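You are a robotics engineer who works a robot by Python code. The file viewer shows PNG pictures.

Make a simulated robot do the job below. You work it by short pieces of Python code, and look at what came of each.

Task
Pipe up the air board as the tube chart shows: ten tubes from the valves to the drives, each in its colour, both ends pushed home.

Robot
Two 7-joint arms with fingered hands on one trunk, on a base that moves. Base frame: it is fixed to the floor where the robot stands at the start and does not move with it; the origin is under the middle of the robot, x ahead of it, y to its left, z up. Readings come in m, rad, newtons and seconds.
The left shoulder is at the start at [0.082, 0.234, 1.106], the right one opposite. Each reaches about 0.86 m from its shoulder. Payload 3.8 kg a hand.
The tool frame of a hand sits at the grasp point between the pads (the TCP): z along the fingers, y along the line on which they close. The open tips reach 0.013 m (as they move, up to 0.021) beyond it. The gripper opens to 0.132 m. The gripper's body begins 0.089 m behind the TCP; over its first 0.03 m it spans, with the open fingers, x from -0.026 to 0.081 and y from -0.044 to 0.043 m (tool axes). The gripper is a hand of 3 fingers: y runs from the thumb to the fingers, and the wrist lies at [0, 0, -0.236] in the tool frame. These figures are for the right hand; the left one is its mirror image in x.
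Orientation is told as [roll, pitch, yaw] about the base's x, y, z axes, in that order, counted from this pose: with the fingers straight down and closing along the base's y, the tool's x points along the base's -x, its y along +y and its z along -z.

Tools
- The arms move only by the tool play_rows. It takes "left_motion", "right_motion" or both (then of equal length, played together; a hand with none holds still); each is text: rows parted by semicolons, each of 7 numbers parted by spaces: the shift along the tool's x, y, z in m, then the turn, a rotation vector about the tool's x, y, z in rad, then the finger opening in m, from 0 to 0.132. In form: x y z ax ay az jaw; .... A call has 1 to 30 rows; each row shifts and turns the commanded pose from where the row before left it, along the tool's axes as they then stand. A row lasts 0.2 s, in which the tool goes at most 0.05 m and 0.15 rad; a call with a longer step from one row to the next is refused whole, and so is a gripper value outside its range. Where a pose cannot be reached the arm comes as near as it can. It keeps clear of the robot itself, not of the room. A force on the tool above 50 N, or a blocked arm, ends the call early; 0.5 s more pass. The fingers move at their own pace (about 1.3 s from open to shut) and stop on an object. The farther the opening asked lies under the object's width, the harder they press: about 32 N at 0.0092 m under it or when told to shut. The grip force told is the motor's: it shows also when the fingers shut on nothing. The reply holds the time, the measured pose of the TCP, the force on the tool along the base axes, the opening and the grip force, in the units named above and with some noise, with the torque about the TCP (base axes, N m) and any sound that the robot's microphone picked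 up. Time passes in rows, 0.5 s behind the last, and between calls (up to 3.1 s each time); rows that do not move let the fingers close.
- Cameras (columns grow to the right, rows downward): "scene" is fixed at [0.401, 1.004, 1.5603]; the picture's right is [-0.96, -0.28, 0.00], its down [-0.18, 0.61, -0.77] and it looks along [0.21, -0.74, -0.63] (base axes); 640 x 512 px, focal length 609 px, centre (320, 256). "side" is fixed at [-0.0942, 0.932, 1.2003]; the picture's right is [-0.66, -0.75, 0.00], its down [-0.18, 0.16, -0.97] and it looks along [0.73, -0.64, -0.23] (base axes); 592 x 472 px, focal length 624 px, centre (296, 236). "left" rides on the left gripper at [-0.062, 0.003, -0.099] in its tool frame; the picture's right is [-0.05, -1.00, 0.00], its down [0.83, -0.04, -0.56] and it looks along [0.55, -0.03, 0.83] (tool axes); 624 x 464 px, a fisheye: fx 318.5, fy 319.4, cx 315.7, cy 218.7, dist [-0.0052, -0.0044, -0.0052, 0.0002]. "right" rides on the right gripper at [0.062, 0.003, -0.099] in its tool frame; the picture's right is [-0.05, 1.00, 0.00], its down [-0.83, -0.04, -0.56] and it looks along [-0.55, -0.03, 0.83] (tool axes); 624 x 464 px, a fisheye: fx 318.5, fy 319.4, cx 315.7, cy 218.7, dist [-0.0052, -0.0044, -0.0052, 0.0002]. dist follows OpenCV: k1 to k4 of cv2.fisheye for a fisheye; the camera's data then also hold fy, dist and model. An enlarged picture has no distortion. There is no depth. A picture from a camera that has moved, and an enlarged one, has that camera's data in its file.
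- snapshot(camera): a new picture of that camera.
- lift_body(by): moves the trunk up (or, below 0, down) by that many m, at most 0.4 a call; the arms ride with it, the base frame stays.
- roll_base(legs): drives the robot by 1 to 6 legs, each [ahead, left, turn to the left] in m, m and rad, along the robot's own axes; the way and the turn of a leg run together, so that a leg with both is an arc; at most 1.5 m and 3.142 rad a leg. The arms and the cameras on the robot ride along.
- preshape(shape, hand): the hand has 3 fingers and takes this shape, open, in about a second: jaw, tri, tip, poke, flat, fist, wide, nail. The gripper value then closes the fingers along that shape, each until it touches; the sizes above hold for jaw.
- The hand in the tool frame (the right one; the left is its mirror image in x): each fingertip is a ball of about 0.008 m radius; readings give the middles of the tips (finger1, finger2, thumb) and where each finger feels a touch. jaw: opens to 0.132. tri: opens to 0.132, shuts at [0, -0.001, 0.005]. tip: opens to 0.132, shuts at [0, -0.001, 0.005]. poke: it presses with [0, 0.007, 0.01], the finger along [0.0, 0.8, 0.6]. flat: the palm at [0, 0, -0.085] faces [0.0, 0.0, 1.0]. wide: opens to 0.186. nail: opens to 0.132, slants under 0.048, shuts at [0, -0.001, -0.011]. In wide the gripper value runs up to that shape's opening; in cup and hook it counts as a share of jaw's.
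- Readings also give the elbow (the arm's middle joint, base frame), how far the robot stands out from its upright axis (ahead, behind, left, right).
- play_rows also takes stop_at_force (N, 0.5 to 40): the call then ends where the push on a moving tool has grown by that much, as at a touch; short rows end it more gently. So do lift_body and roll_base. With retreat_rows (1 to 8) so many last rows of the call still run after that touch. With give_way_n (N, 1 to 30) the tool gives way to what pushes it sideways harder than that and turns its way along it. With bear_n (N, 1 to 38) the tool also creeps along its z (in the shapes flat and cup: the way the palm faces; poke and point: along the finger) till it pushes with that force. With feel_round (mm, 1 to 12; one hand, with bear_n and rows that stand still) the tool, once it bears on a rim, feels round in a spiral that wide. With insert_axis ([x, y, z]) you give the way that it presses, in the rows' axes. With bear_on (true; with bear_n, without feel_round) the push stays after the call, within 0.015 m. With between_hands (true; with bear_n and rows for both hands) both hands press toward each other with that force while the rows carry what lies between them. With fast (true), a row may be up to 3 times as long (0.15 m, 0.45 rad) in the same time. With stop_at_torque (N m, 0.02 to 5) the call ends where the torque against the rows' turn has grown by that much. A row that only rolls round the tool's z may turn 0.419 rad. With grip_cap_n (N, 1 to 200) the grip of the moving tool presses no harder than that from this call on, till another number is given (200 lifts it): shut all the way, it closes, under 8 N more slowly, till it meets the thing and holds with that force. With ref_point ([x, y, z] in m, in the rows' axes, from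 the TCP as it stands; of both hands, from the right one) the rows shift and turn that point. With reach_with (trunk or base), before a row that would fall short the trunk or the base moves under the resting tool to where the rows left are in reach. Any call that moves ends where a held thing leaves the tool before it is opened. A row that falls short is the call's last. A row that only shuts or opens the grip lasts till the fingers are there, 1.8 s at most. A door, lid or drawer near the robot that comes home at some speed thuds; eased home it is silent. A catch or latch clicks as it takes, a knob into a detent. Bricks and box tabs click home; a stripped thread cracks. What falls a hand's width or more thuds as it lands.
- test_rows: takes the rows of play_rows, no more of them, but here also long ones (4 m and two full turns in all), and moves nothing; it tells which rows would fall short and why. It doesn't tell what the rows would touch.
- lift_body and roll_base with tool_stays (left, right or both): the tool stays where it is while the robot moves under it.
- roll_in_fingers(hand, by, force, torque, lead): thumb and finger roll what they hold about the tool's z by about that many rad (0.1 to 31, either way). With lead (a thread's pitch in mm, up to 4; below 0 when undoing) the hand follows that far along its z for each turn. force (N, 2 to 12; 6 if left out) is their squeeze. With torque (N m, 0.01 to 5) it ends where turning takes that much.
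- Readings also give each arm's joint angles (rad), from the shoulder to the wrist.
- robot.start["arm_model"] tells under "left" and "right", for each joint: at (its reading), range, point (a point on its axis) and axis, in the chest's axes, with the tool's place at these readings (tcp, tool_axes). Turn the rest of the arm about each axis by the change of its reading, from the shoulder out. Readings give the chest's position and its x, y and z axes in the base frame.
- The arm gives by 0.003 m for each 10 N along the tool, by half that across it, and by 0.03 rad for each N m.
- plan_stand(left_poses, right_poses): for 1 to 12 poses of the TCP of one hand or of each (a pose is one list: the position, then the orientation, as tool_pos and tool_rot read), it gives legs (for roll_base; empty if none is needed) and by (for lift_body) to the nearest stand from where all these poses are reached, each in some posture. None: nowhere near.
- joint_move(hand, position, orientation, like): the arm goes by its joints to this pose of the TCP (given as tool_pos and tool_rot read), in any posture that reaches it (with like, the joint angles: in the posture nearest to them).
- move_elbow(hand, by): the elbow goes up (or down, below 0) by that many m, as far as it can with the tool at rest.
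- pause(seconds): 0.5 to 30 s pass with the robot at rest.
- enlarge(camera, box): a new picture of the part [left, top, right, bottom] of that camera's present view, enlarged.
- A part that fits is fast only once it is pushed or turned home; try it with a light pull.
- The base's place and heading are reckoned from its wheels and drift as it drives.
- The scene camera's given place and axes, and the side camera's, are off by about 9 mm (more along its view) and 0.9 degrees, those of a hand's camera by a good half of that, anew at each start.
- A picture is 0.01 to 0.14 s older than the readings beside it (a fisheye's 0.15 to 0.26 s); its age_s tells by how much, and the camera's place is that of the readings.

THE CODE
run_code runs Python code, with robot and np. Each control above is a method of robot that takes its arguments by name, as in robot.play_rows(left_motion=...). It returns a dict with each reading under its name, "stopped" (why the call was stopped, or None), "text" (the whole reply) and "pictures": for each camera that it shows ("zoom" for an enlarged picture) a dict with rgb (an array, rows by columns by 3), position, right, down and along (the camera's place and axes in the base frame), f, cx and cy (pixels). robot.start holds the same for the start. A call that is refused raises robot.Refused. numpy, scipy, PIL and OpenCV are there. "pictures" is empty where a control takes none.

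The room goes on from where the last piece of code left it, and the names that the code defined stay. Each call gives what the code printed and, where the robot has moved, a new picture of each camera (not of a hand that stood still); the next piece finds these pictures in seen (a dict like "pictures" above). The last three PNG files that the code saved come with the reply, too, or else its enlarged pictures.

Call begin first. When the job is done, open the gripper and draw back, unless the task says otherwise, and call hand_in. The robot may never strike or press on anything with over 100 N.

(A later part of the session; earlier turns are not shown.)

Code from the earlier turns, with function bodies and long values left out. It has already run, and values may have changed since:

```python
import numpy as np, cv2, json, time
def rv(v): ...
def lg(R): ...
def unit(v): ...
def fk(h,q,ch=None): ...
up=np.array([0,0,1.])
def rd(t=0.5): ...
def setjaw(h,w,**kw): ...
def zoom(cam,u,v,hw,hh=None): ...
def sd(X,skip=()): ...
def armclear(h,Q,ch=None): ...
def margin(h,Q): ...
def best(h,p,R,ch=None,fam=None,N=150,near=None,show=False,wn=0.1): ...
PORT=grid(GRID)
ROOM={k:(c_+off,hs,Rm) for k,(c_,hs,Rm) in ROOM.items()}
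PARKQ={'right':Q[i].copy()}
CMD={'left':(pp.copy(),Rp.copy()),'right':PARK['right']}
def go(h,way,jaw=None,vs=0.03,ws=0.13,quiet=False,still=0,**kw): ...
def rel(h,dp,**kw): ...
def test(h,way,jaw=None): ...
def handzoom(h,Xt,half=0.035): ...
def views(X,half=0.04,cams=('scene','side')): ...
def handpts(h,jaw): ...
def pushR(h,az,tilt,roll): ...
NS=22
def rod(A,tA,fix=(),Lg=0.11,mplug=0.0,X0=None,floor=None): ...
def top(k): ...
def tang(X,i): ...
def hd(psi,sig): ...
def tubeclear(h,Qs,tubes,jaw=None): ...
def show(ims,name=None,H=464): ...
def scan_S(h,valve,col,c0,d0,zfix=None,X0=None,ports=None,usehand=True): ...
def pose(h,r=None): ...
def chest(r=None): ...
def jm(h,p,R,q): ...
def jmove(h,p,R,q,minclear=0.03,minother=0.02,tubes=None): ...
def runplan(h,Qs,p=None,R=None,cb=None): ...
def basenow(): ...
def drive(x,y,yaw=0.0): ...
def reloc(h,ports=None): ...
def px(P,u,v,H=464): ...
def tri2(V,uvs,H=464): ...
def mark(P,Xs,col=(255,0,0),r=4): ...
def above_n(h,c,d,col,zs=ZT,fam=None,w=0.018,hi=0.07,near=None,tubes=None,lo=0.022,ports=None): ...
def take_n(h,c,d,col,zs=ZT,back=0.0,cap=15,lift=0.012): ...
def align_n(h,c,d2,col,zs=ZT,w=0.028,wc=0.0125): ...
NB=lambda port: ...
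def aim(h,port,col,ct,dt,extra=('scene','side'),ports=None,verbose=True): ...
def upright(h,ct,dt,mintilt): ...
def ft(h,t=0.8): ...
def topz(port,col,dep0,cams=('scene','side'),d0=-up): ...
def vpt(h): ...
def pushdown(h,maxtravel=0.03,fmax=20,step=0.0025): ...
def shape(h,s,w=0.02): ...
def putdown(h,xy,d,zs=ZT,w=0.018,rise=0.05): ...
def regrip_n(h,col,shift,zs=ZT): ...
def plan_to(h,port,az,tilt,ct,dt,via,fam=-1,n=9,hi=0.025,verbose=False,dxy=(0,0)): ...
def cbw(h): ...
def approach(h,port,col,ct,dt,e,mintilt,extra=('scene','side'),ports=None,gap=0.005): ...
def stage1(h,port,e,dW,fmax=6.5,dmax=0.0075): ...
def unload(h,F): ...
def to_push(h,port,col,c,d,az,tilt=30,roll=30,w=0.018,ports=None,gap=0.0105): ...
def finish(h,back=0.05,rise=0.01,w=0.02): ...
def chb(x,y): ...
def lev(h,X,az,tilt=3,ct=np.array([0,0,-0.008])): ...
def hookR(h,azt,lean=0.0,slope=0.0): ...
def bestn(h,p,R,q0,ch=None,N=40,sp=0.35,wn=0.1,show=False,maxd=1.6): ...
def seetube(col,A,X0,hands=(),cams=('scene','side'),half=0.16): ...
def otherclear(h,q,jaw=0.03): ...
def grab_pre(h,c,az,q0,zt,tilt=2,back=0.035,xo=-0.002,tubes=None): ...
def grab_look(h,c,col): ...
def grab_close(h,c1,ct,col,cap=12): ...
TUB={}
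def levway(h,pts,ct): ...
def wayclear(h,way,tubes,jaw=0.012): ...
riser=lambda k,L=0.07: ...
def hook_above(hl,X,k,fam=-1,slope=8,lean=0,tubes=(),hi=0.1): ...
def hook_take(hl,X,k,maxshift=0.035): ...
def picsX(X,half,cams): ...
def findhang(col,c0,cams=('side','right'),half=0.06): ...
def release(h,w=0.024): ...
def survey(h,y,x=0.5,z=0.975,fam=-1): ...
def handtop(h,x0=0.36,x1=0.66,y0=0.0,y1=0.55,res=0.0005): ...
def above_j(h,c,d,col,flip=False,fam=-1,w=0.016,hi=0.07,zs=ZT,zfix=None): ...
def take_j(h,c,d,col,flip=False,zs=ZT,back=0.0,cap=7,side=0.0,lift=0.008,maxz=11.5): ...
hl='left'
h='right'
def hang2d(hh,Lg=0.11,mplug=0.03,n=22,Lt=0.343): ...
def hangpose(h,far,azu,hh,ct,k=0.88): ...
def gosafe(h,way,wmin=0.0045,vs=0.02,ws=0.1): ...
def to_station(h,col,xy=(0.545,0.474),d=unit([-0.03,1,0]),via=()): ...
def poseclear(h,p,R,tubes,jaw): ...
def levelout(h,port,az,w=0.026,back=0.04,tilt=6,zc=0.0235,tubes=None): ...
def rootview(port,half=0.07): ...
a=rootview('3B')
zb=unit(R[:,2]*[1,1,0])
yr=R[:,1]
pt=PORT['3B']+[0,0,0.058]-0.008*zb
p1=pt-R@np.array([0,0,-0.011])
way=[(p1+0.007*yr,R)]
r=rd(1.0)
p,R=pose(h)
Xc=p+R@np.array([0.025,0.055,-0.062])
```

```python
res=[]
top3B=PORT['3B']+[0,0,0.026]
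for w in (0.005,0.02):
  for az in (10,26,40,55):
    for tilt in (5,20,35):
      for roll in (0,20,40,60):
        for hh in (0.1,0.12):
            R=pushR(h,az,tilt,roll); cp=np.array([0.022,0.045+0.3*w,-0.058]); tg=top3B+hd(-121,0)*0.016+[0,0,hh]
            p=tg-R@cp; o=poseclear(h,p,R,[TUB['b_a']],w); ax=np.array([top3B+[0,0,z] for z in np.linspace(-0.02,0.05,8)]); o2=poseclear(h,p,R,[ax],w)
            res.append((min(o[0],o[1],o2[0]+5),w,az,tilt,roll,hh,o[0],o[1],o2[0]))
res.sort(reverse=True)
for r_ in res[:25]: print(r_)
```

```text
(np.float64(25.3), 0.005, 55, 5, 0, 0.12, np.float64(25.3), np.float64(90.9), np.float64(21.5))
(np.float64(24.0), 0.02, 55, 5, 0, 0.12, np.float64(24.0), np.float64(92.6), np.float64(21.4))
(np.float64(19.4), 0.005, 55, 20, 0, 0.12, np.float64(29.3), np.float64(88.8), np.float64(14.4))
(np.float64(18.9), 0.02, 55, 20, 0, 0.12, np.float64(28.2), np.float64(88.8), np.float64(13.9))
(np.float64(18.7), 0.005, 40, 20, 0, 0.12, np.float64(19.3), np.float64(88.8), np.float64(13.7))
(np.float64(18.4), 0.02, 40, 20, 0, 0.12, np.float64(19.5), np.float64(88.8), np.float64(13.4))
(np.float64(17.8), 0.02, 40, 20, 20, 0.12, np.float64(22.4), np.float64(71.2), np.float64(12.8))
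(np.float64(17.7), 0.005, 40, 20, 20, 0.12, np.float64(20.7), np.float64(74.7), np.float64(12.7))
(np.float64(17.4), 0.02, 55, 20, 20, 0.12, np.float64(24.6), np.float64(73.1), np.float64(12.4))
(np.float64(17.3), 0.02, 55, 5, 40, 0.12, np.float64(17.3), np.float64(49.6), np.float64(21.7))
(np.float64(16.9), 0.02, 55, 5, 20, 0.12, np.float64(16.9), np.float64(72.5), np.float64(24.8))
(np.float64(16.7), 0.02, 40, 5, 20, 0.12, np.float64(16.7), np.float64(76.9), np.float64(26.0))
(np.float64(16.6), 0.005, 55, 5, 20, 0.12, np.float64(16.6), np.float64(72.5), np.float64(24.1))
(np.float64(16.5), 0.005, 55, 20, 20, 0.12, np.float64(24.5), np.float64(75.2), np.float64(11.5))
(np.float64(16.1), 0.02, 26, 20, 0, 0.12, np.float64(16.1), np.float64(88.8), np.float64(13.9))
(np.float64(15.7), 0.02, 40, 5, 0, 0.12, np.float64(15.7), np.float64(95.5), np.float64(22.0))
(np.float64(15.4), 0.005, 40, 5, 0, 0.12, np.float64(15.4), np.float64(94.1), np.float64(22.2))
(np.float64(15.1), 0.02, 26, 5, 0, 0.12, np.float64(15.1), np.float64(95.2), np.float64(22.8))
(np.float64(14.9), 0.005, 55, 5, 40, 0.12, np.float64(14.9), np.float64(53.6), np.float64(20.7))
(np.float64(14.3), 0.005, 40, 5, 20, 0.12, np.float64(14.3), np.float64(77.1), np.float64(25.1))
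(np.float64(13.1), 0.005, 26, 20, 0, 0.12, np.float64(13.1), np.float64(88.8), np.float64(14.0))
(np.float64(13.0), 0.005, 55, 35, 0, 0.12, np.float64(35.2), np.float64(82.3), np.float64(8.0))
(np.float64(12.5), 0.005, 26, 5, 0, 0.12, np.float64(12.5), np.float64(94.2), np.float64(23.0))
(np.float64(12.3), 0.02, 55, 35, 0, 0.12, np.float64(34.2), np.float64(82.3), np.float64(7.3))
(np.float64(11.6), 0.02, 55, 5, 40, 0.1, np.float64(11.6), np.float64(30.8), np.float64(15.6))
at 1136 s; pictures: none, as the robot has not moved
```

```python
setjaw(h,0.022,grip_cap_n=200)
p,R=CMD[h]; cp=np.array([0.022,0.052,-0.058]); a=p+R@cp-top3B; b=hd(-121,0)*0.014+[0,0,0.118]; R1=pushR(h,38,6,5); wv=lg(R1@R.T)
way=[]
for f in (0.25,0.5,0.75,1):
    x=unit(unit(a)*(1-f)+unit(b)*f)*(np.linalg.norm(a)*(1-f)+np.linalg.norm(b)*f); Rf=rv(wv*f)@R; way.append((top3B+x-Rf@cp,Rf))
wayclear(h,way,[TUB['b_a']],jaw=0.022); tt=test(h,way); print(tt[:200])
if 'every row' in tt:
    for P in way:
        go(h,P,vs=0.012,quiet=True); F,T=ft(h); print(F)
        if np.linalg.norm(F)>3: break
show(rootview('3B',0.08)[::-1])
```

```text
room 0.035 tubes [0.025]
room 0.053 tubes [0.025]
room 0.070 tubes [0.024]
room 0.084 tubes [0.012]
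every row is in reach
[ 0.35  0.14 -1.15]
[ 0.3   0.19 -1.34]
[ 0.13 -0.01 -0.9 ]
[-0.03 -0.32 -0.23]
at 1144 s; pictures: scene, right, side, v0103.png
```

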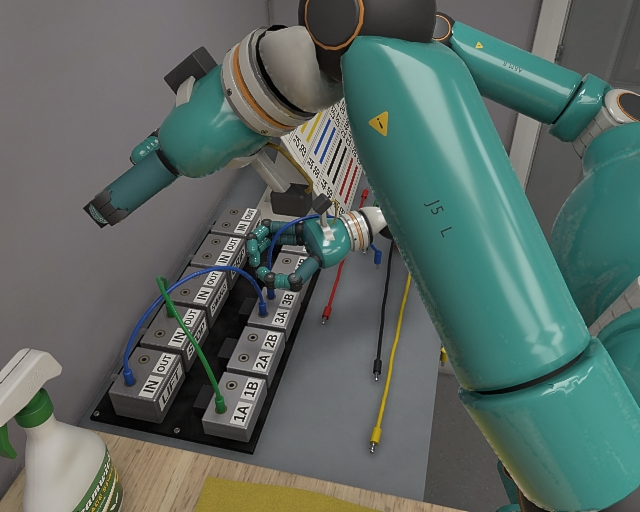

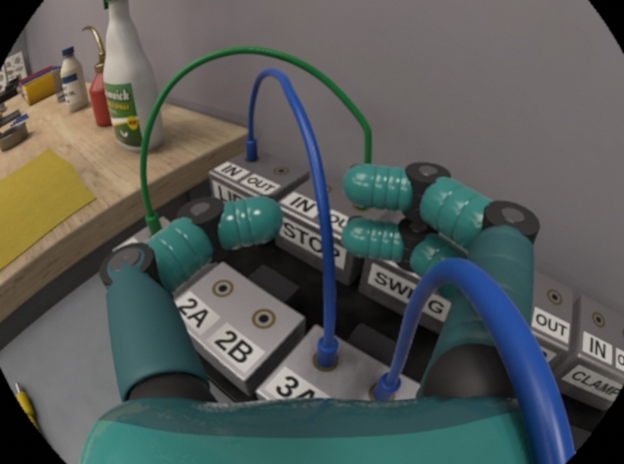

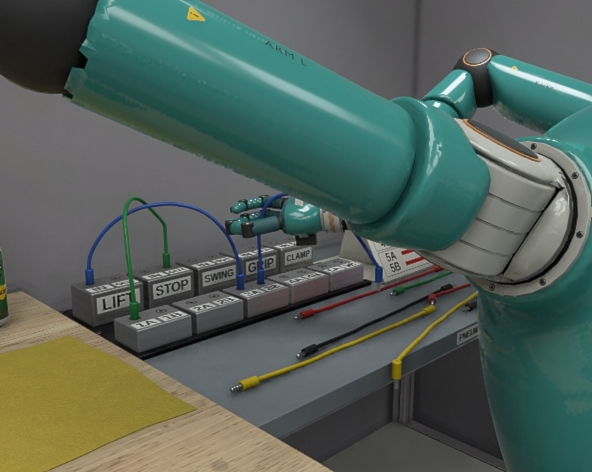

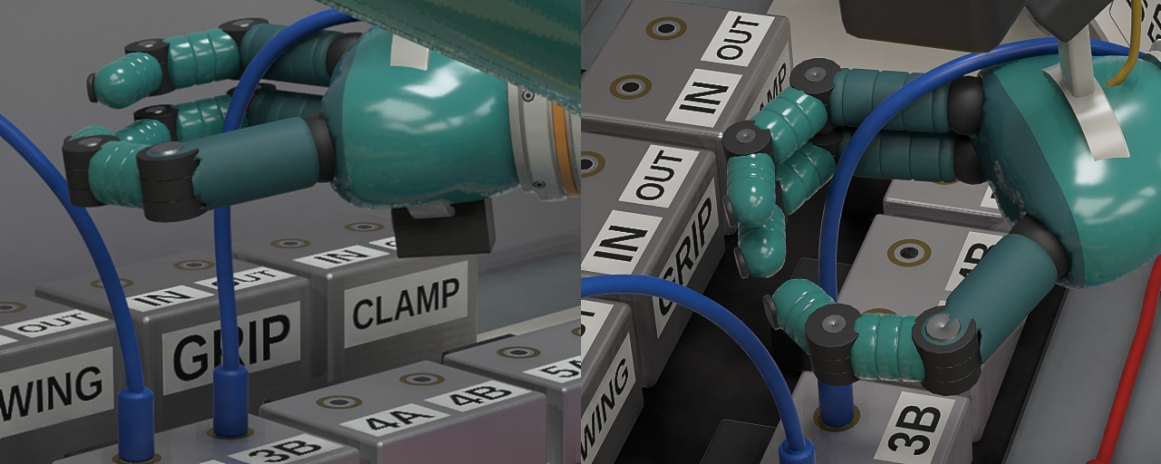

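```python
p,R=CMD[h]; p1,R1=lev(h,PORT['3B']+[0,0,0.032],32,6,np.array([0,0.002,-0.016])); wv=lg(R1@R.T)
way=[(p+(p1-p)*f,rv(wv*f)@R) for f in (0.25,0.5,0.75,1)]
wayclear(h,way,[TUB['b_a']],jaw=0.022); ims=[]
for P in way[:3]:
    go(h,P,vs=0.012,quiet=True); F,T=ft(h); print(F); ims.append(rootview('3B',0.09)[1])
    if np.linalg.norm(F)>1.0: break
show(ims)
```

```text
room 0.072 tubes [0.011]
room 0.051 tubes [0.01]
room 0.030 tubes [0.005]
room 0.009 tubes [0.005]
[-0.11 -0.14 -0.21]
[ 0.16 -0.09 -0.21]
right at [0.6732 0.3461 0.9413] cmd-meas [ 2.5 -1.2  1.3] 0.0deg F [0.5, 0.5, 0.1] w 0.0215 g 0.0 q [ 2.15  0.67 -2.08  2.01 -0.28 -1.21 -2.41]
[0.02 0.16 0.46]
at 1149 s; pictures: scene, right, side, v0104.png
```

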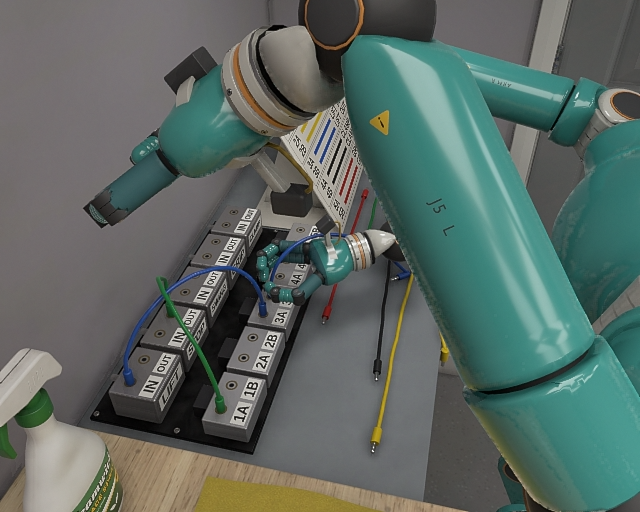

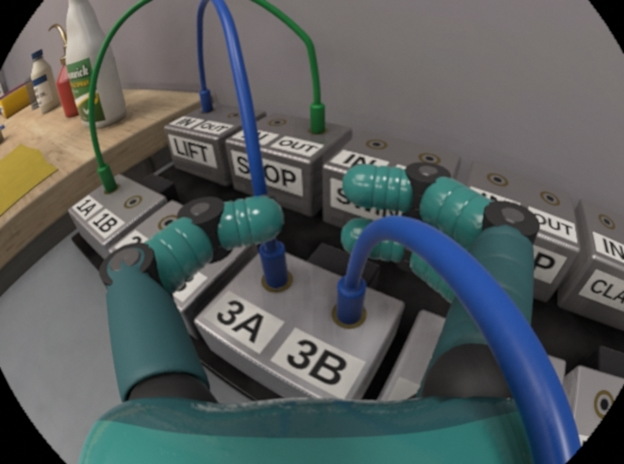

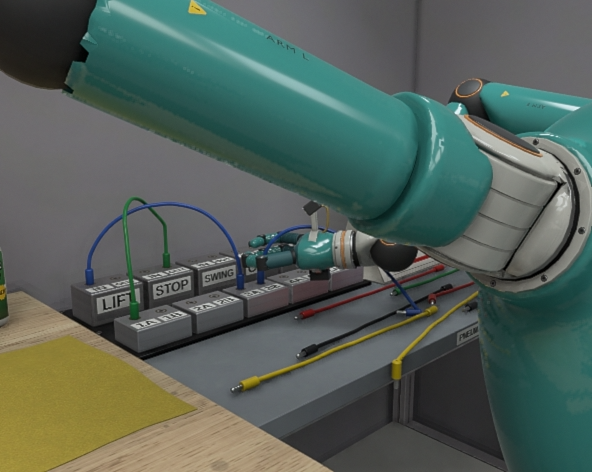

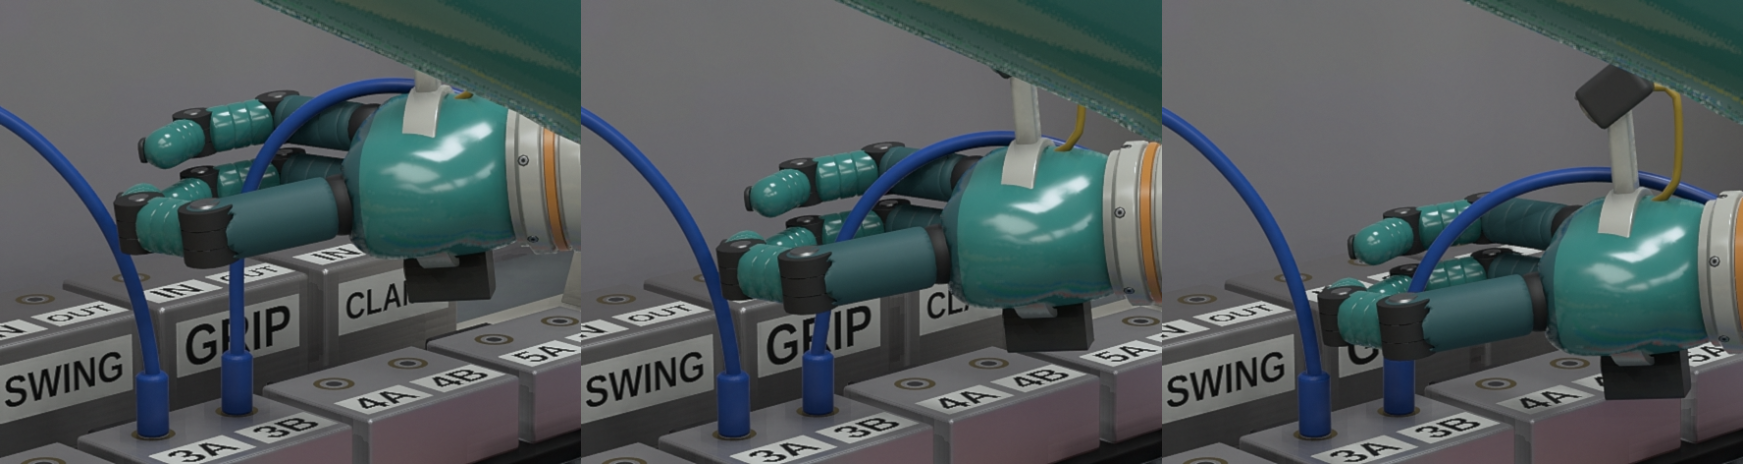

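```python
p1,R1=lev(h,PORT['3B']+[0,0,0.0245],26,4,np.array([0,0.0,-0.014]))
way=[(p1,R1)]; wayclear(h,way,[TUB['b_a']],jaw=0.022)
go(h,way,vs=0.01,quiet=True,still=2); rd(1.0); print(ft(h))
show([P['rgb'] for P in views(np.array([0.60,0.26,0.94]),0.12)][::-1])
```

```text
room 0.001 tubes [0.005]
right at [0.6752 0.327  0.9169] cmd-meas [ 2.4  1.1 -1.5] 0.4deg F [1.2, 0.5, -1.2] w 0.0215 g 0.0 q [ 2.08  0.62 -2.06  2.01 -0.26 -1.41 -2.42]
(array([-0.08,  0.08,  0.26]), array([ 0.  , -0.01, -0.01]))
at 1152 s; pictures: scene, right, side, v0105.png
```

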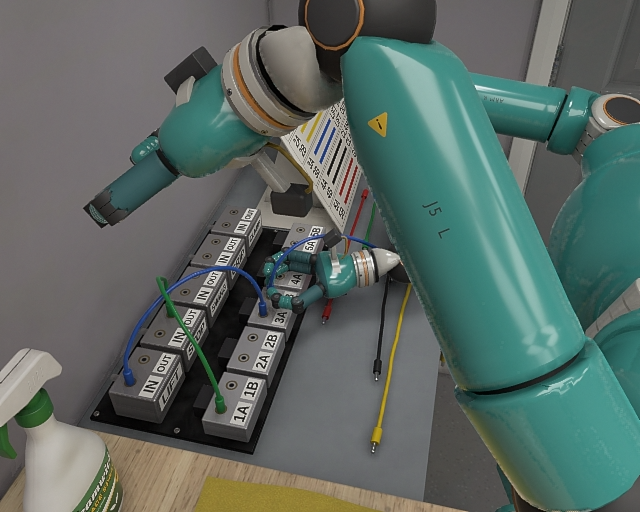

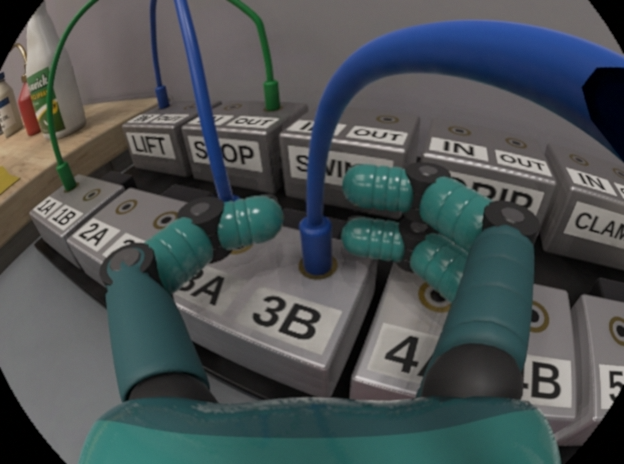

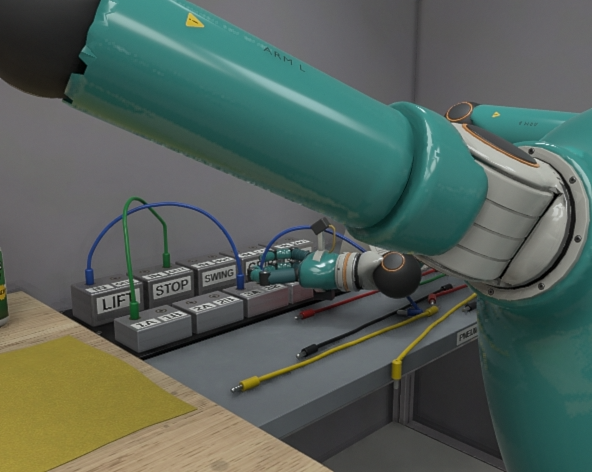

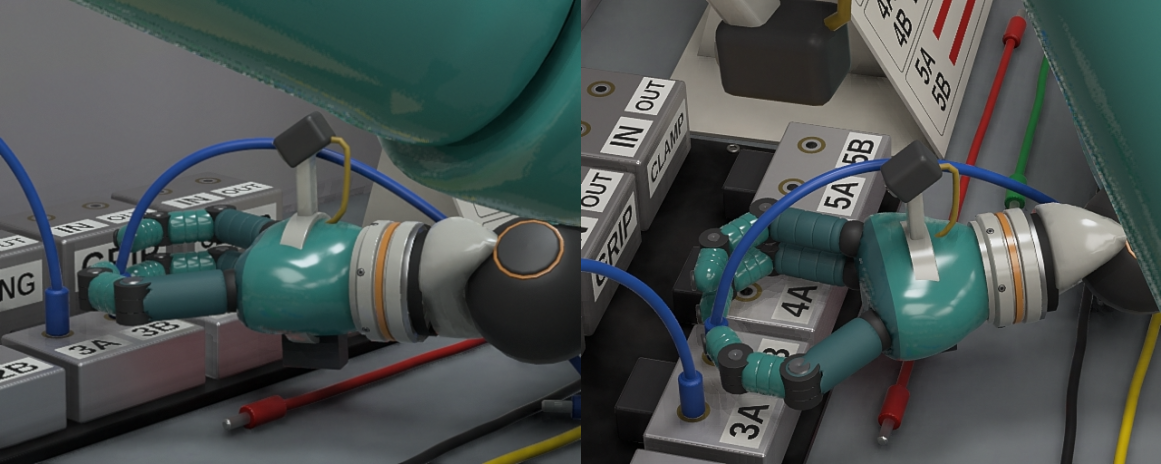

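```python
cz=np.array([0,0,-0.008]); P3=PORT['3B']
way=levway(h,[(P3+[0,0,0.0255]-0.012*hd(26,0),24,4),(P3+[0,0,0.026]-0.032*hd(22,0),20,4),(P3+[-0.062,0.01,0.028],14,4),(P3+[-0.075,0.05,0.035],14,6)],cz)
wayclear(h,way,list(TUB.values()),jaw=0.026); tt=test(h,way); print(tt[:300])
if 'every row' in tt:
    setjaw(h,0.026)
    for P in way:
        go(h,P,vs=0.012,quiet=True); F,T=ft(h); print(F)
        if np.linalg.norm(F)>0.9: break
show([P['rgb'] for P in views(np.array([0.58,0.26,0.93]),0.13)][::-1])
```

```text
room 0.001 tubes [0.144 0.009]
room 0.003 tubes [0.161 0.024]
room 0.003 tubes [0.179 0.041]
room 0.015 tubes [0.15  0.059]
every row is in reach
[-0.1  -0.04  0.06]
[ 0.07 -0.02  0.21]
[-0.15 -0.17 -0.21]
[ 0.01 -0.18 -0.26]
at 1161 s; pictures: scene, right, side, v0106.png
```

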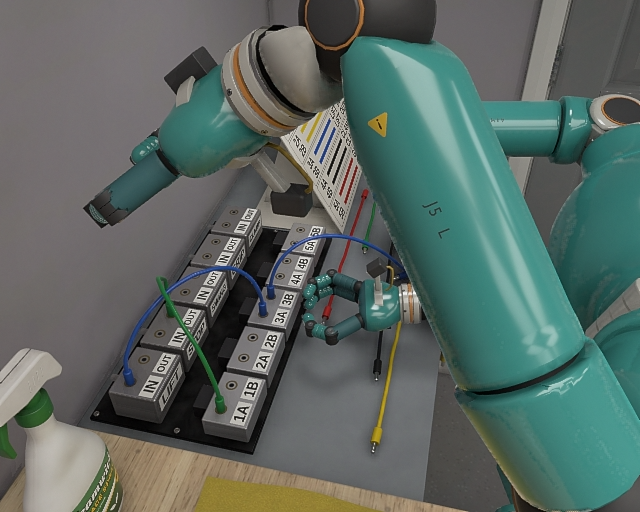

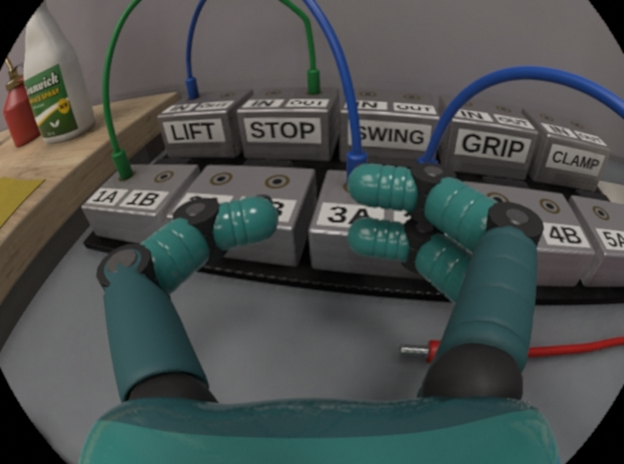

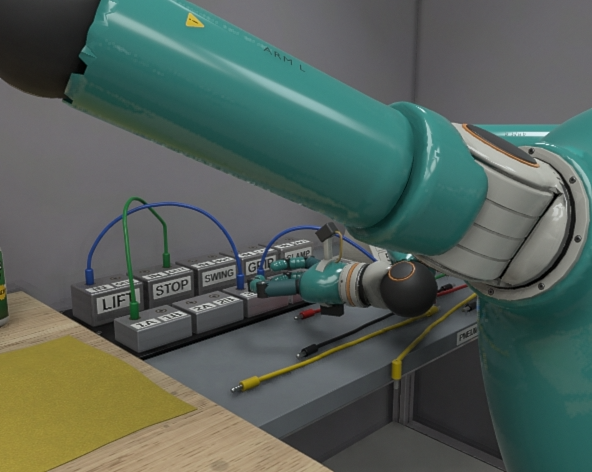

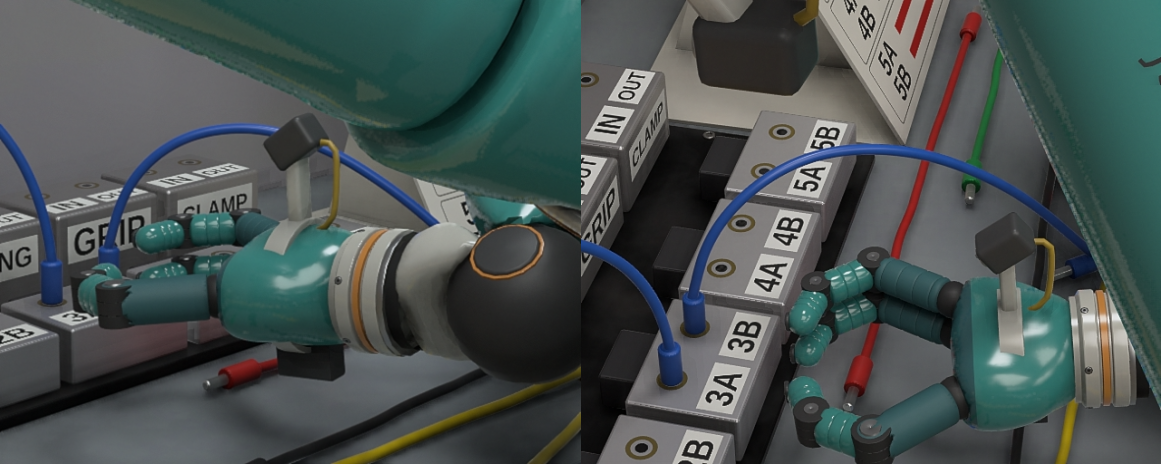

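```python
way=levway(h,[(P3+[-0.085,0.06,0.09],14,10),(P3+[-0.09,0.06,0.16],14,15)],cz); tt=test(h,way); print(tt[:200])
if 'every row' in tt: go(h,way,vs=0.03,quiet=True)
print(np.round(TUB['b_a'],3)); print(np.round(TUB['g_a'],3)); print(ROOM)
```

```text
every row is in reach
[[0.664 0.363 0.917]
 [0.667 0.363 0.933]
 [0.67  0.365 0.948]
 [0.675 0.368 0.963]
 [0.679 0.374 0.976]
 [0.684 0.381 0.989]
 [0.69  0.389 1.001]
 [0.696 0.399 1.011]
 [0.703 0.41  1.02 ]
 [0.71  0.421 1.027]
 [0.718 0.434 1.031]
 [0.727 0.446 1.034]
 [0.735 0.459 1.035]
 [0.744 0.472 1.034]
 [0.751 0.485 1.031]
 [0.758 0.498 1.026]
 [0.765 0.511 1.019]
 [0.771 0.522 1.01 ]
 [0.775 0.532 0.999]
 [0.779 0.54  0.987]
 [0.782 0.546 0.973]
 [0.784 0.552 0.958]
 [0.785 0.557 0.944]]
[[0.656 0.551 0.917]
 [0.659 0.55  0.932]
 [0.661 0.55  0.948]
 [0.665 0.549 0.963]
 [0.67  0.548 0.978]
 [0.676 0.545 0.993]
 [0.684 0.542 1.006]
 [0.694 0.538 1.018]
 [0.704 0.532 1.028]
 [0.716 0.524 1.036]
 [0.727 0.514 1.041]
 [0.739 0.503 1.042]
 [0.749 0.491 1.041]
 [0.758 0.479 1.036]
 [0.766 0.468 1.029]
 [0.773 0.457 1.02 ]
 [0.779 0.446 1.01 ]
 [0.784 0.435 1.   ]
 [0.787 0.426 0.988]
 [0.789 0.421 0.973]
 [0.79  0.42  0.958]
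 [0.791 0.421 0.942]
 [0.791 0.421 0.927]]
{'table': (array([0.638, 0.124, 0.809]), array([0.245, 0.5  , 0.043]), array([[ 0.9991, -0.042 ,  0.    ],
       [ 0.042 ,  0.9991,  0.    ],
       [ 0.    ,  0.    ,  1.    ]])), 'wall': (array([1.368, 0.324, 1.009]), array([0.5, 1.5, 1. ]), array([[ 0.9991, -0.042 ,  0.    ],
       [ 0.042 ,  0.9991,  0.    ],
       [ 0.    ,  0.    ,  1.    ]])), 'wall2': (array([ 0.588, -0.876,  1.009]), array([1. , 0.5, 1. ]), array([[ 0.9991, -0.042 ,  0.    ],
       [ 0.042 ,  0.9991,  0.    ],
       [ 0.    ,  0.    ,  1.    ]])), 'valves': (array([0.653, 0.346, 0.869]), array([0.032, 0.228, 0.024]), array([[ 0.9991, -0.042 ,  0.    ],
       [ 0.042 ,  0.9991,  0.    ],
       [ 0.    ,  0.    ,  1.    ]])), 'drives': (array([0.783, 0.354, 0.879]), array([0.035, 0.228, 0.035]), array([[ 0.9991, -0.042 ,  0.    ],
       [ 0.042 ,  0.9991,  0.    ],
       [ 0.    ,  0.    ,  1.    ]])), 'wood': (array([0.5133, 1.0203, 0.7   ]), array([0.34 , 0.4  , 0.201]), array([[ 0.9991, -0.042 ,  0.    ],
       [ 0.042 ,  0.9991,  0.    ],
       [ 0.    ,  0.    ,  1.    ]])), 'bottle': (array([0.748, 0.754, 1.039]), array([0.06, 0.07, 0.14]), array([[ 0.9991, -0.042 ,  0.    ],
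       [ 0.042 ,  0.9991,  0.    ],
       [ 0.    ,  0.    ,  1.    ]])), 'chart': (array([ 0.7  , -0.131,  0.984]), array([0.012, 0.228, 0.155]), array([[ 0.8768, -0.042 ,  0.479 ],
       [ 0.0368,  0.9991,  0.0201],
       [-0.4794,  0.    ,  0.8776]])), 'chartleg': (array([ 0.758, -0.131,  0.929]), array([0.05, 0.2 , 0.09]), array([[ 0.9991, -0.042 ,  0.    ],
       [ 0.042 ,  0.9991,  0.    ],
       [ 0.    ,  0.    ,  1.    ]]))}
at 1162 s; pictures: scene, right, side
```

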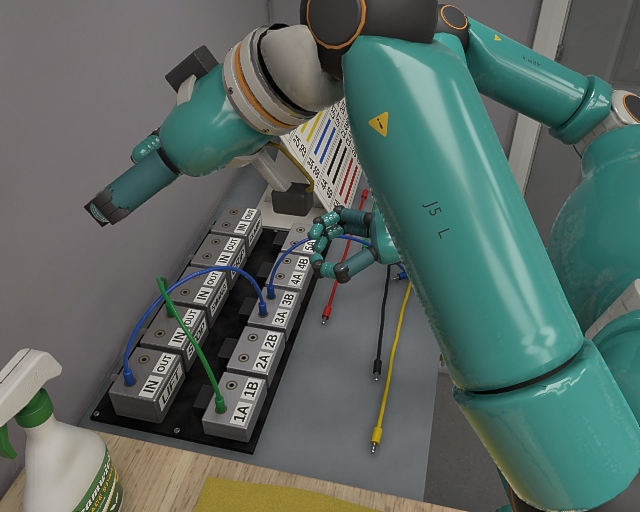

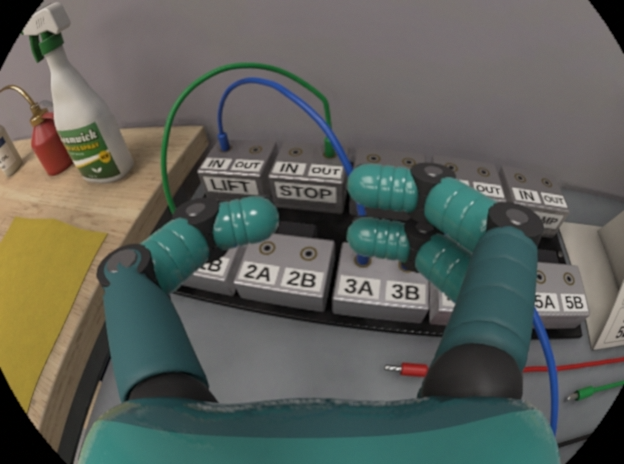

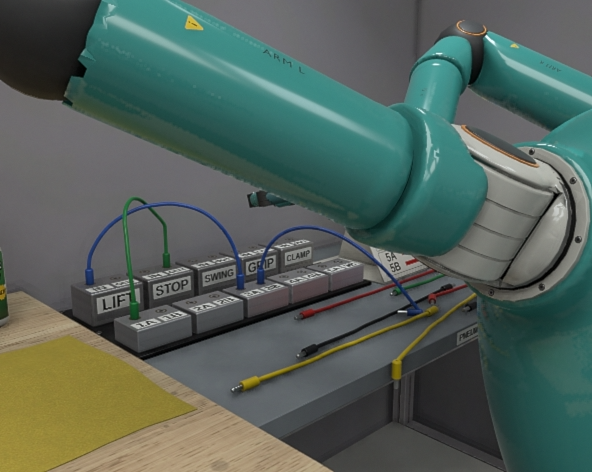

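```python
def arch(a,b):
    X=rod(top(a),up,[(NS,top(b),-up)]); return X
CH={'g_a':('1A','STOP_OUT'),'g_b':('1B','STOP_IN'),'y_1':('2A','SWING_IN'),'y_2':('2B','SWING_OUT'),'b_a':('3A','LIFT_IN'),'b_b':('3B','LIFT_OUT'),'k_1':('4A','CLAMP_OUT'),'k_2':('4B','CLAMP_IN'),'r_1':('5A','GRIP_IN'),'r_2':('5B','GRIP_OUT')}
PRED={k:arch(*v) for k,v in CH.items()}
for k in PRED: print(k,'apex %.3f'%PRED[k][:,2].max(),end='; ')
print()
def dens(T): return np.vstack([T,(T[1:]+T[:-1])/2])
def withplugs(X): return np.vstack([X[0]-[0,0,0.02],X[0]-[0,0,0.01],X,X[-1]-[0,0,0.01],X[-1]-[0,0,0.02]])
def pushsearch(port,own,others,hands=('left','right'),tilts=(15,22,30,40,55),azs=range(-90,91,10),flips=(0,180),n=12,w=0.014):
    out=[]; tg=top(port)+[0,0,0.012]; O=np.vstack([dens(withplugs(T)) for T in others]); own=dens(own); own=own[np.linalg.norm(own-top(port),axis=1)>0.06]
    for hh in hands:
        H=handpts(hh,w)
        for fl in flips:
            v=vpt(hh)*([1,1,1] if fl==0 else [-1,1,1])
            for az in azs:
                for tl in tilts:
                    R=pushR(hh,az,tl,30) if fl==0 else pushR(hh,az,tl,150)
                    m=9;mo=9;mr=9
                    for dz in (0.004,-0.006):
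                        X=tg+[0,0,dz]-R@v+H[:,:3]@R.T
                        m=min(m,(np.linalg.norm(X[:,None]-O[None],axis=-1)-H[:,3:4]-0.003).min()); mo=min(mo,(np.linalg.norm(X[:,None]-own[None],axis=-1)-H[:,3:4]-0.003).min()); mr=min(mr,(sd(X)[0]-H[:,3]).min())
                    out.append((round(min(m,mo+0.015,mr+0.003)*1e3,1),hh,fl,az,tl,round(m*1e3),round(mo*1e3),round(mr*1e3)))
    out.sort(reverse=True)
    for o in out[:n]: print(port,o)
    return out
o1=pushsearch('LIFT_OUT',PRED['b_b'],[TUB['g_a'],TUB['b_a']],n=25)
print()
o2=pushsearch('STOP_IN',PRED['g_b'],[TUB['g_a'],TUB['b_a'],PRED['b_b']],n=25)
```

```text
g_a apex 1.046; g_b apex 1.059; y_1 apex 1.054; y_2 apex 1.054; b_a apex 1.029; b_b apex 1.029; k_1 apex 1.046; k_2 apex 1.059; r_1 apex 1.054; r_2 apex 1.054; 
LIFT_OUT (np.float64(14.8), 'right', 180, -70, 55, 16, 30, 12)
LIFT_OUT (np.float64(13.0), 'right', 180, -60, 55, 13, 32, 14)
LIFT_OUT (np.float64(9.6), 'right', 180, -80, 55, 18, 28, 7)
LIFT_OUT (np.float64(8.2), 'right', 180, -90, 55, 20, 27, 5)
LIFT_OUT (np.float64(8.0), 'left', 180, 20, 22, 8, -5, 6)
LIFT_OUT (np.float64(7.8), 'left', 180, 30, 15, 9, 2, 5)
LIFT_OUT (np.float64(7.8), 'left', 180, 20, 15, 8, 3, 5)
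LIFT_OUT (np.float64(4.9), 'right', 0, -40, 15, 5, -2, 4)
LIFT_OUT (np.float64(3.5), 'right', 180, -50, 40, 8, 29, 0)
LIFT_OUT (np.float64(3.1), 'right', 180, -40, 15, 3, 26, 2)
LIFT_OUT (np.float64(2.6), 'left', 180, 10, 15, 3, -1, 3)
LIFT_OUT (np.float64(2.5), 'left', 180, 10, 22, 3, -1, 6)
LIFT_OUT (np.float64(2.4), 'right', 0, -40, 22, 2, -1, 6)
LIFT_OUT (np.float64(2.4), 'left', 180, 30, 22, 2, -5, 6)
LIFT_OUT (np.float64(2.0), 'left', 0, -90, 55, 2, 27, 5)
LIFT_OUT (np.float64(1.9), 'right', 180, -50, 55, 2, 34, 14)
LIFT_OUT (np.float64(1.1), 'right', 0, -50, 15, 9, -1, -2)
LIFT_OUT (np.float64(1.1), 'left', 180, -50, 15, 9, -1, -2)
LIFT_OUT (np.float64(1.0), 'right', 180, -40, 22, 1, 27, 6)
LIFT_OUT (np.float64(0.9), 'left', 180, 20, 30, 1, -12, 8)
LIFT_OUT (np.float64(0.7), 'right', 180, -50, 22, 14, 26, -2)
LIFT_OUT (np.float64(-0.3), 'right', 180, -50, 15, 12, 25, -3)
LIFT_OUT (np.float64(-0.4), 'right', 0, -40, 30, 0, 0, 8)
LIFT_OUT (np.float64(-0.6), 'right', 0, 30, 15, -1, 2, 5)
LIFT_OUT (np.float64(-0.8), 'right', 0, -50, 40, 0, -4, -4)

STOP_IN (np.float64(13.2), 'left', 180, 90, 40, 17, 21, 10)
STOP_IN (np.float64(13.2), 'left', 180, 80, 40, 15, 21, 10)
STOP_IN (np.float64(12.8), 'left', 180, 90, 55, 13, 21, 11)
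STOP_IN (np.float64(12.3), 'left', 0, 90, 15, 12, 11, 9)
STOP_IN (np.float64(10.8), 'left', 180, 90, 30, 19, 17, 8)
STOP_IN (np.float64(10.8), 'left', 180, 80, 30, 14, 18, 8)
STOP_IN (np.float64(10.2), 'left', 0, 80, 15, 10, 11, 8)
STOP_IN (np.float64(9.5), 'right', 0, 90, 30, 9, 17, 8)
STOP_IN (np.float64(9.1), 'right', 0, 90, 22, 13, 15, 6)
STOP_IN (np.float64(8.8), 'left', 180, 70, 30, 9, 18, 8)
STOP_IN (np.float64(8.3), 'left', 0, 90, 22, 8, 12, 10)
STOP_IN (np.float64(8.3), 'left', 0, 70, 15, 9, 11, 5)
STOP_IN (np.float64(7.8), 'right', 0, 90, 15, 18, 14, 5)
STOP_IN (np.float64(7.1), 'left', 180, 80, 55, 7, 21, 12)
STOP_IN (np.float64(6.9), 'right', 0, 90, 40, 7, 21, 10)
STOP_IN (np.float64(6.3), 'left', 0, 80, 22, 6, 12, 9)
STOP_IN (np.float64(6.1), 'right', 180, 70, 15, 9, 11, 3)
STOP_IN (np.float64(5.2), 'right', 0, 90, 55, 5, -5, 11)
STOP_IN (np.float64(4.6), 'right', 180, 70, 22, 5, 12, 7)
STOP_IN (np.float64(4.6), 'left', 0, 70, 22, 5, 12, 7)
STOP_IN (np.float64(4.0), 'right', 180, 90, 30, 4, 14, 10)
STOP_IN (np.float64(4.0), 'left', 0, 90, 30, 4, 14, 12)
STOP_IN (np.float64(3.2), 'right', 0, 80, 15, 3, 14, 5)
STOP_IN (np.float64(2.8), 'right', 0, 80, 40, 3, 16, 10)
STOP_IN (np.float64(2.6), 'right', 0, 80, 55, 3, -10, 12)
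at 1162 s; pictures: none, as the robot has not moved
```

```python
HN=['wr','wr2','p1','p2','p3','p4','cam','br1','br2','box']+[f+s for f in ('F1','F2','T') for s in ('tip','mid','kn','base')]
def detail(hh,p,R,tubes,w,own=None):
    H=handpts(hh,w); X=p+H[:,:3]@R.T; o=[]
    for k,T in tubes.items():
        T=dens(withplugs(T))
        if k==own: T=T[np.linalg.norm(T-p,axis=1)>0.05]
        D=(np.linalg.norm(X[:,None]-T[None],axis=-1)-H[:,3:4]-0.003).min(1); o.append('%s %s %.0f'%(k,HN[D.argmin()],D.min()*1e3))
    dr,wh=sd(X); D=dr-H[:,3]; o.append('%s %s %.0f'%(list(ROOM)[wh[D.argmin()]],HN[D.argmin()],D.min()*1e3)); return ' | '.join(o)
TT={'g_a':TUB['g_a'],'b_a':TUB['b_a'],'b_b':PRED['b_b']}
for hh,azs in (('right',(15,22,30,38)),('left',(-25,-35,-45,-55))):
    for az in azs:
        for tl in (15,22,30):
            R=pushR(hh,az,tl,30); p=top('LIFT_OUT')+[0,0,0.01]-R@vpt(hh)
            q=best(hh,p,R,fam=None if hh=='left' else -1,N=60)
            print(hh,az,tl,detail(hh,p,R,TT,0.012,'b_b'),'' if q is None else 'marg %.2f arm %.3f'%(margin(hh,q),armclear(hh,q)[0]))
```

```text
right 15 15 g_a cam -18 | b_a Tmid 6 | b_b F1kn 4 | drives Tkn 9 marg 0.39 arm 0.080
right 15 22 g_a cam -18 | b_a Tmid 7 | b_b F1base 3 | drives Tmid 10 marg 0.38 arm 0.090
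right 15 30 g_a cam -8 | b_a Tmid 9 | b_b F1base -7 | drives Tmid 12 marg 0.36 arm 0.070
right 22 15 g_a cam -10 | b_a Tmid 11 | b_b F1kn 7 | drives Tmid 9 marg 0.47 arm 0.078
right 22 22 g_a cam -17 | b_a Tmid 12 | b_b F1base -0 | drives Tmid 10 marg 0.48 arm 0.102
right 22 30 g_a cam -13 | b_a p3 5 | b_b F1base -9 | drives Tmid 12 marg 0.46 arm 0.086
right 30 15 g_a cam -1 | b_a Tmid 16 | b_b F1base 7 | drives Tmid 9 marg 0.53 arm 0.076
right 30 22 g_a cam -11 | b_a p1 7 | b_b F1base -0 | drives Tmid 10 marg 0.56 arm 0.100
right 30 30 g_a cam -15 | b_a p3 -2 | b_b F1base -6 | drives Tmid 12 marg 0.54 arm 0.098
right 38 15 g_a cam 7 | b_a p1 1 | b_b F1base 9 | drives Tmid 9 marg 0.60 arm 0.074
right 38 22 g_a cam -5 | b_a p1 -8 | b_b F1base 3 | drives Tmid 10 marg 0.63 arm 0.100
right 38 30 g_a cam -13 | b_a p1 -17 | b_b p3 -6 | drives Tmid 12 marg 0.59 arm 0.119
left -25 15 g_a p2 -18 | b_a F1mid 4 | b_b F2tip 31 | drives Tmid 9 marg 0.73 arm 0.068
left -25 22 g_a p2 -17 | b_a F2kn 6 | b_b F2tip 25 | drives Tmid 10 marg 0.74 arm 0.082
left -25 30 g_a p2 -15 | b_a F1mid 8 | b_b F2tip 27 | drives Tmid 12 marg 0.79 arm 0.077
left -35 15 g_a cam -21 | b_a F2kn 8 | b_b F2tip 30 | drives Tmid 9 marg 0.84 arm 0.052
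left -35 22 g_a cam -19 | b_a F2kn 9 | b_b F2tip 24 | drives Tmid 10 marg 0.66 arm 0.048
left -35 30 g_a cam -15 | b_a F2base 12 | b_b F2tip 26 | drives Tmid 12 marg 0.74 arm 0.044
left -45 15 g_a cam -10 | b_a F2kn 11 | b_b F2tip 30 | drives Tmid 9 marg 0.73 arm 0.018
left -45 22 g_a cam -10 | b_a F2kn 13 | b_b F2tip 30 | drives Tmid 10 marg 0.61 arm 0.015
left -45 30 g_a cam -10 | b_a F2base 14 | b_b F2tip 25 | bottle wr 11 marg 0.65 arm 0.011
left -55 15 g_a cam 4 | b_a F2kn 16 | b_b F2tip 29 | bottle wr -13 marg 0.60 arm -0.013
left -55 22 g_a cam 1 | b_a F2base 17 | b_b F2tip 29 | bottle wr -18 marg 0.76 arm -0.018
left -55 30 g_a cam -1 | b_a F2base 16 | b_b F2tip 23 | bottle wr -22 marg 0.63 arm -0.022
at 1162 s; pictures: none, as the robot has not moved
```

```python
Xg=rod(top('3B'),up,[(NS,np.array([0.455,0.17,0.865]),None)])
t,R_,_,_=fk(h,PARKQ[h]); print(t,tubeclear(h,[PARKQ[h]],[Xg]+list(TUB.values())))
r=jmove(h,t,R_,PARKQ[h],tubes=[Xg]+list(TUB.values()))
shape(h,'jaw',0.03)
X,ims=seetube('blue',top('3B'),Xg); print(np.round(X[[5,10,13,16,22]],3)); show(ims,H=600)
```

```text
[0.6073 0.0842 1.089 ] 0.04028096606576678
jmove right 0.101 chart 0.204 stopped None [2.627, 1.307, -1.709, 2.279, 1.332, -1.515, -0.265] err [-0.6  0.2  1. ]
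[[0.634 0.295 0.979]
 [0.575 0.247 0.98 ]
 [0.543 0.221 0.958]
 [0.517 0.197 0.928]
 [0.474 0.153 0.857]]
at 1168 s; pictures: scene, right, side, v0107.png
```

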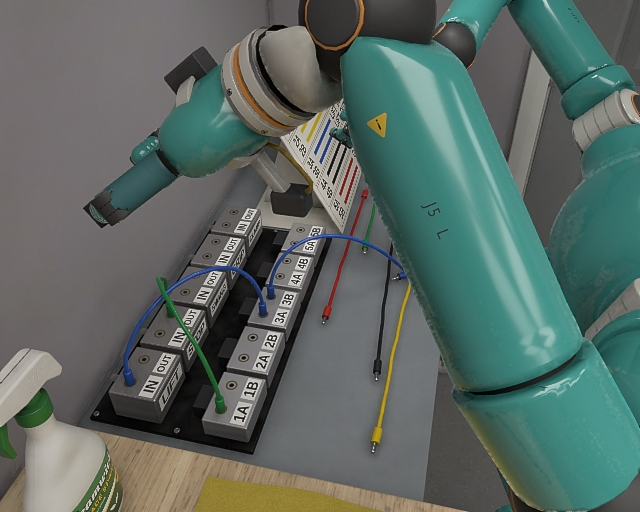

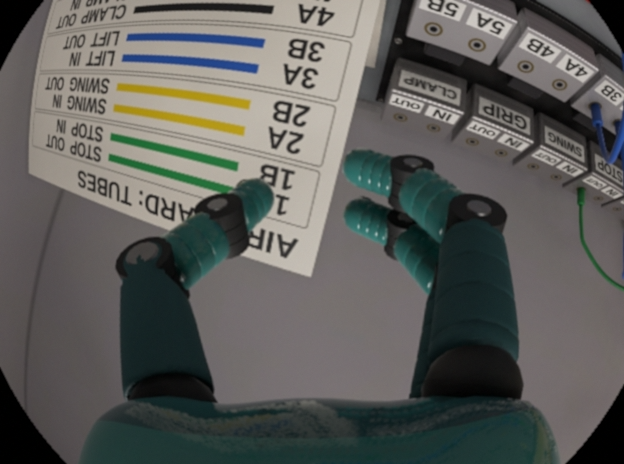

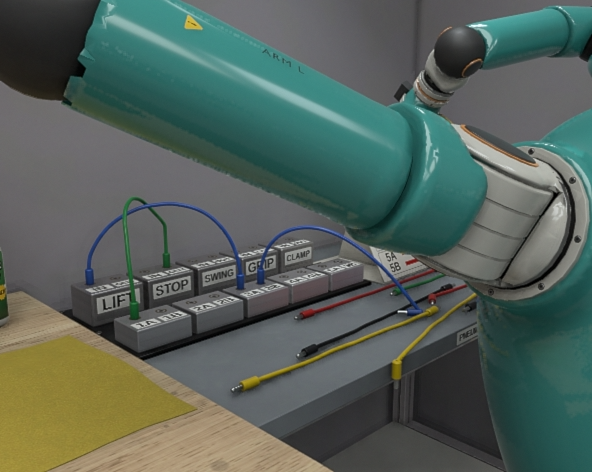

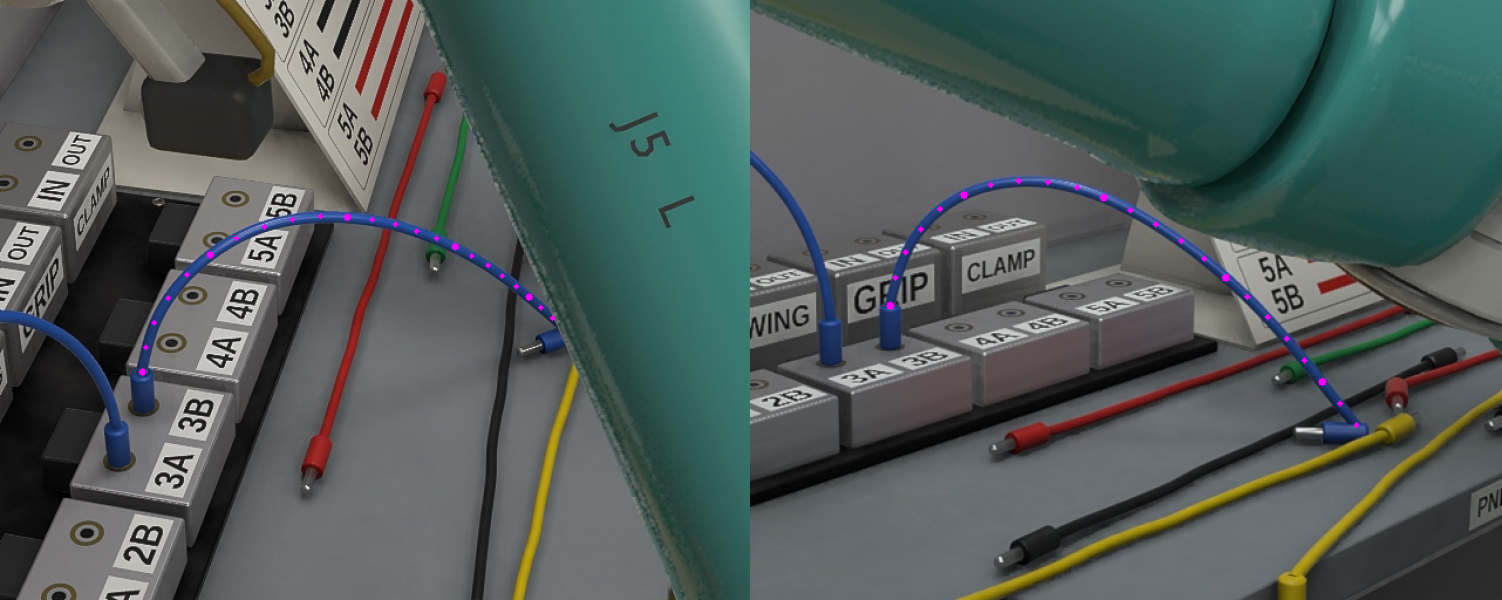

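```python
r=hook_above(hl,X,12,lean=0,tubes=list(TUB.values()))
if r is not None:
    X,ims=seetube('blue',top('3B'),X,(hl,)); print(np.round(X[[5,10,12,16,22]],3)); show(ims)
```

```text
left [ 2.49  0.61 -1.52  1.56  1.98 -1.57 -2.58] marg 0.43 clear 0.131 elbow [0.46 0.5  1.27]
jmove left 0.131 bottle 0.023 stopped None [2.445, 0.607, -1.443, 1.562, 1.934, -1.628, -2.559] err [0.9 0.9 0.8]
[[0.634 0.295 0.979]
 [0.575 0.247 0.98 ]
 [0.553 0.23  0.966]
 [0.513 0.2   0.929]
 [0.464 0.163 0.858]]
at 1172 s; pictures: scene, left, side, v0108.png
```

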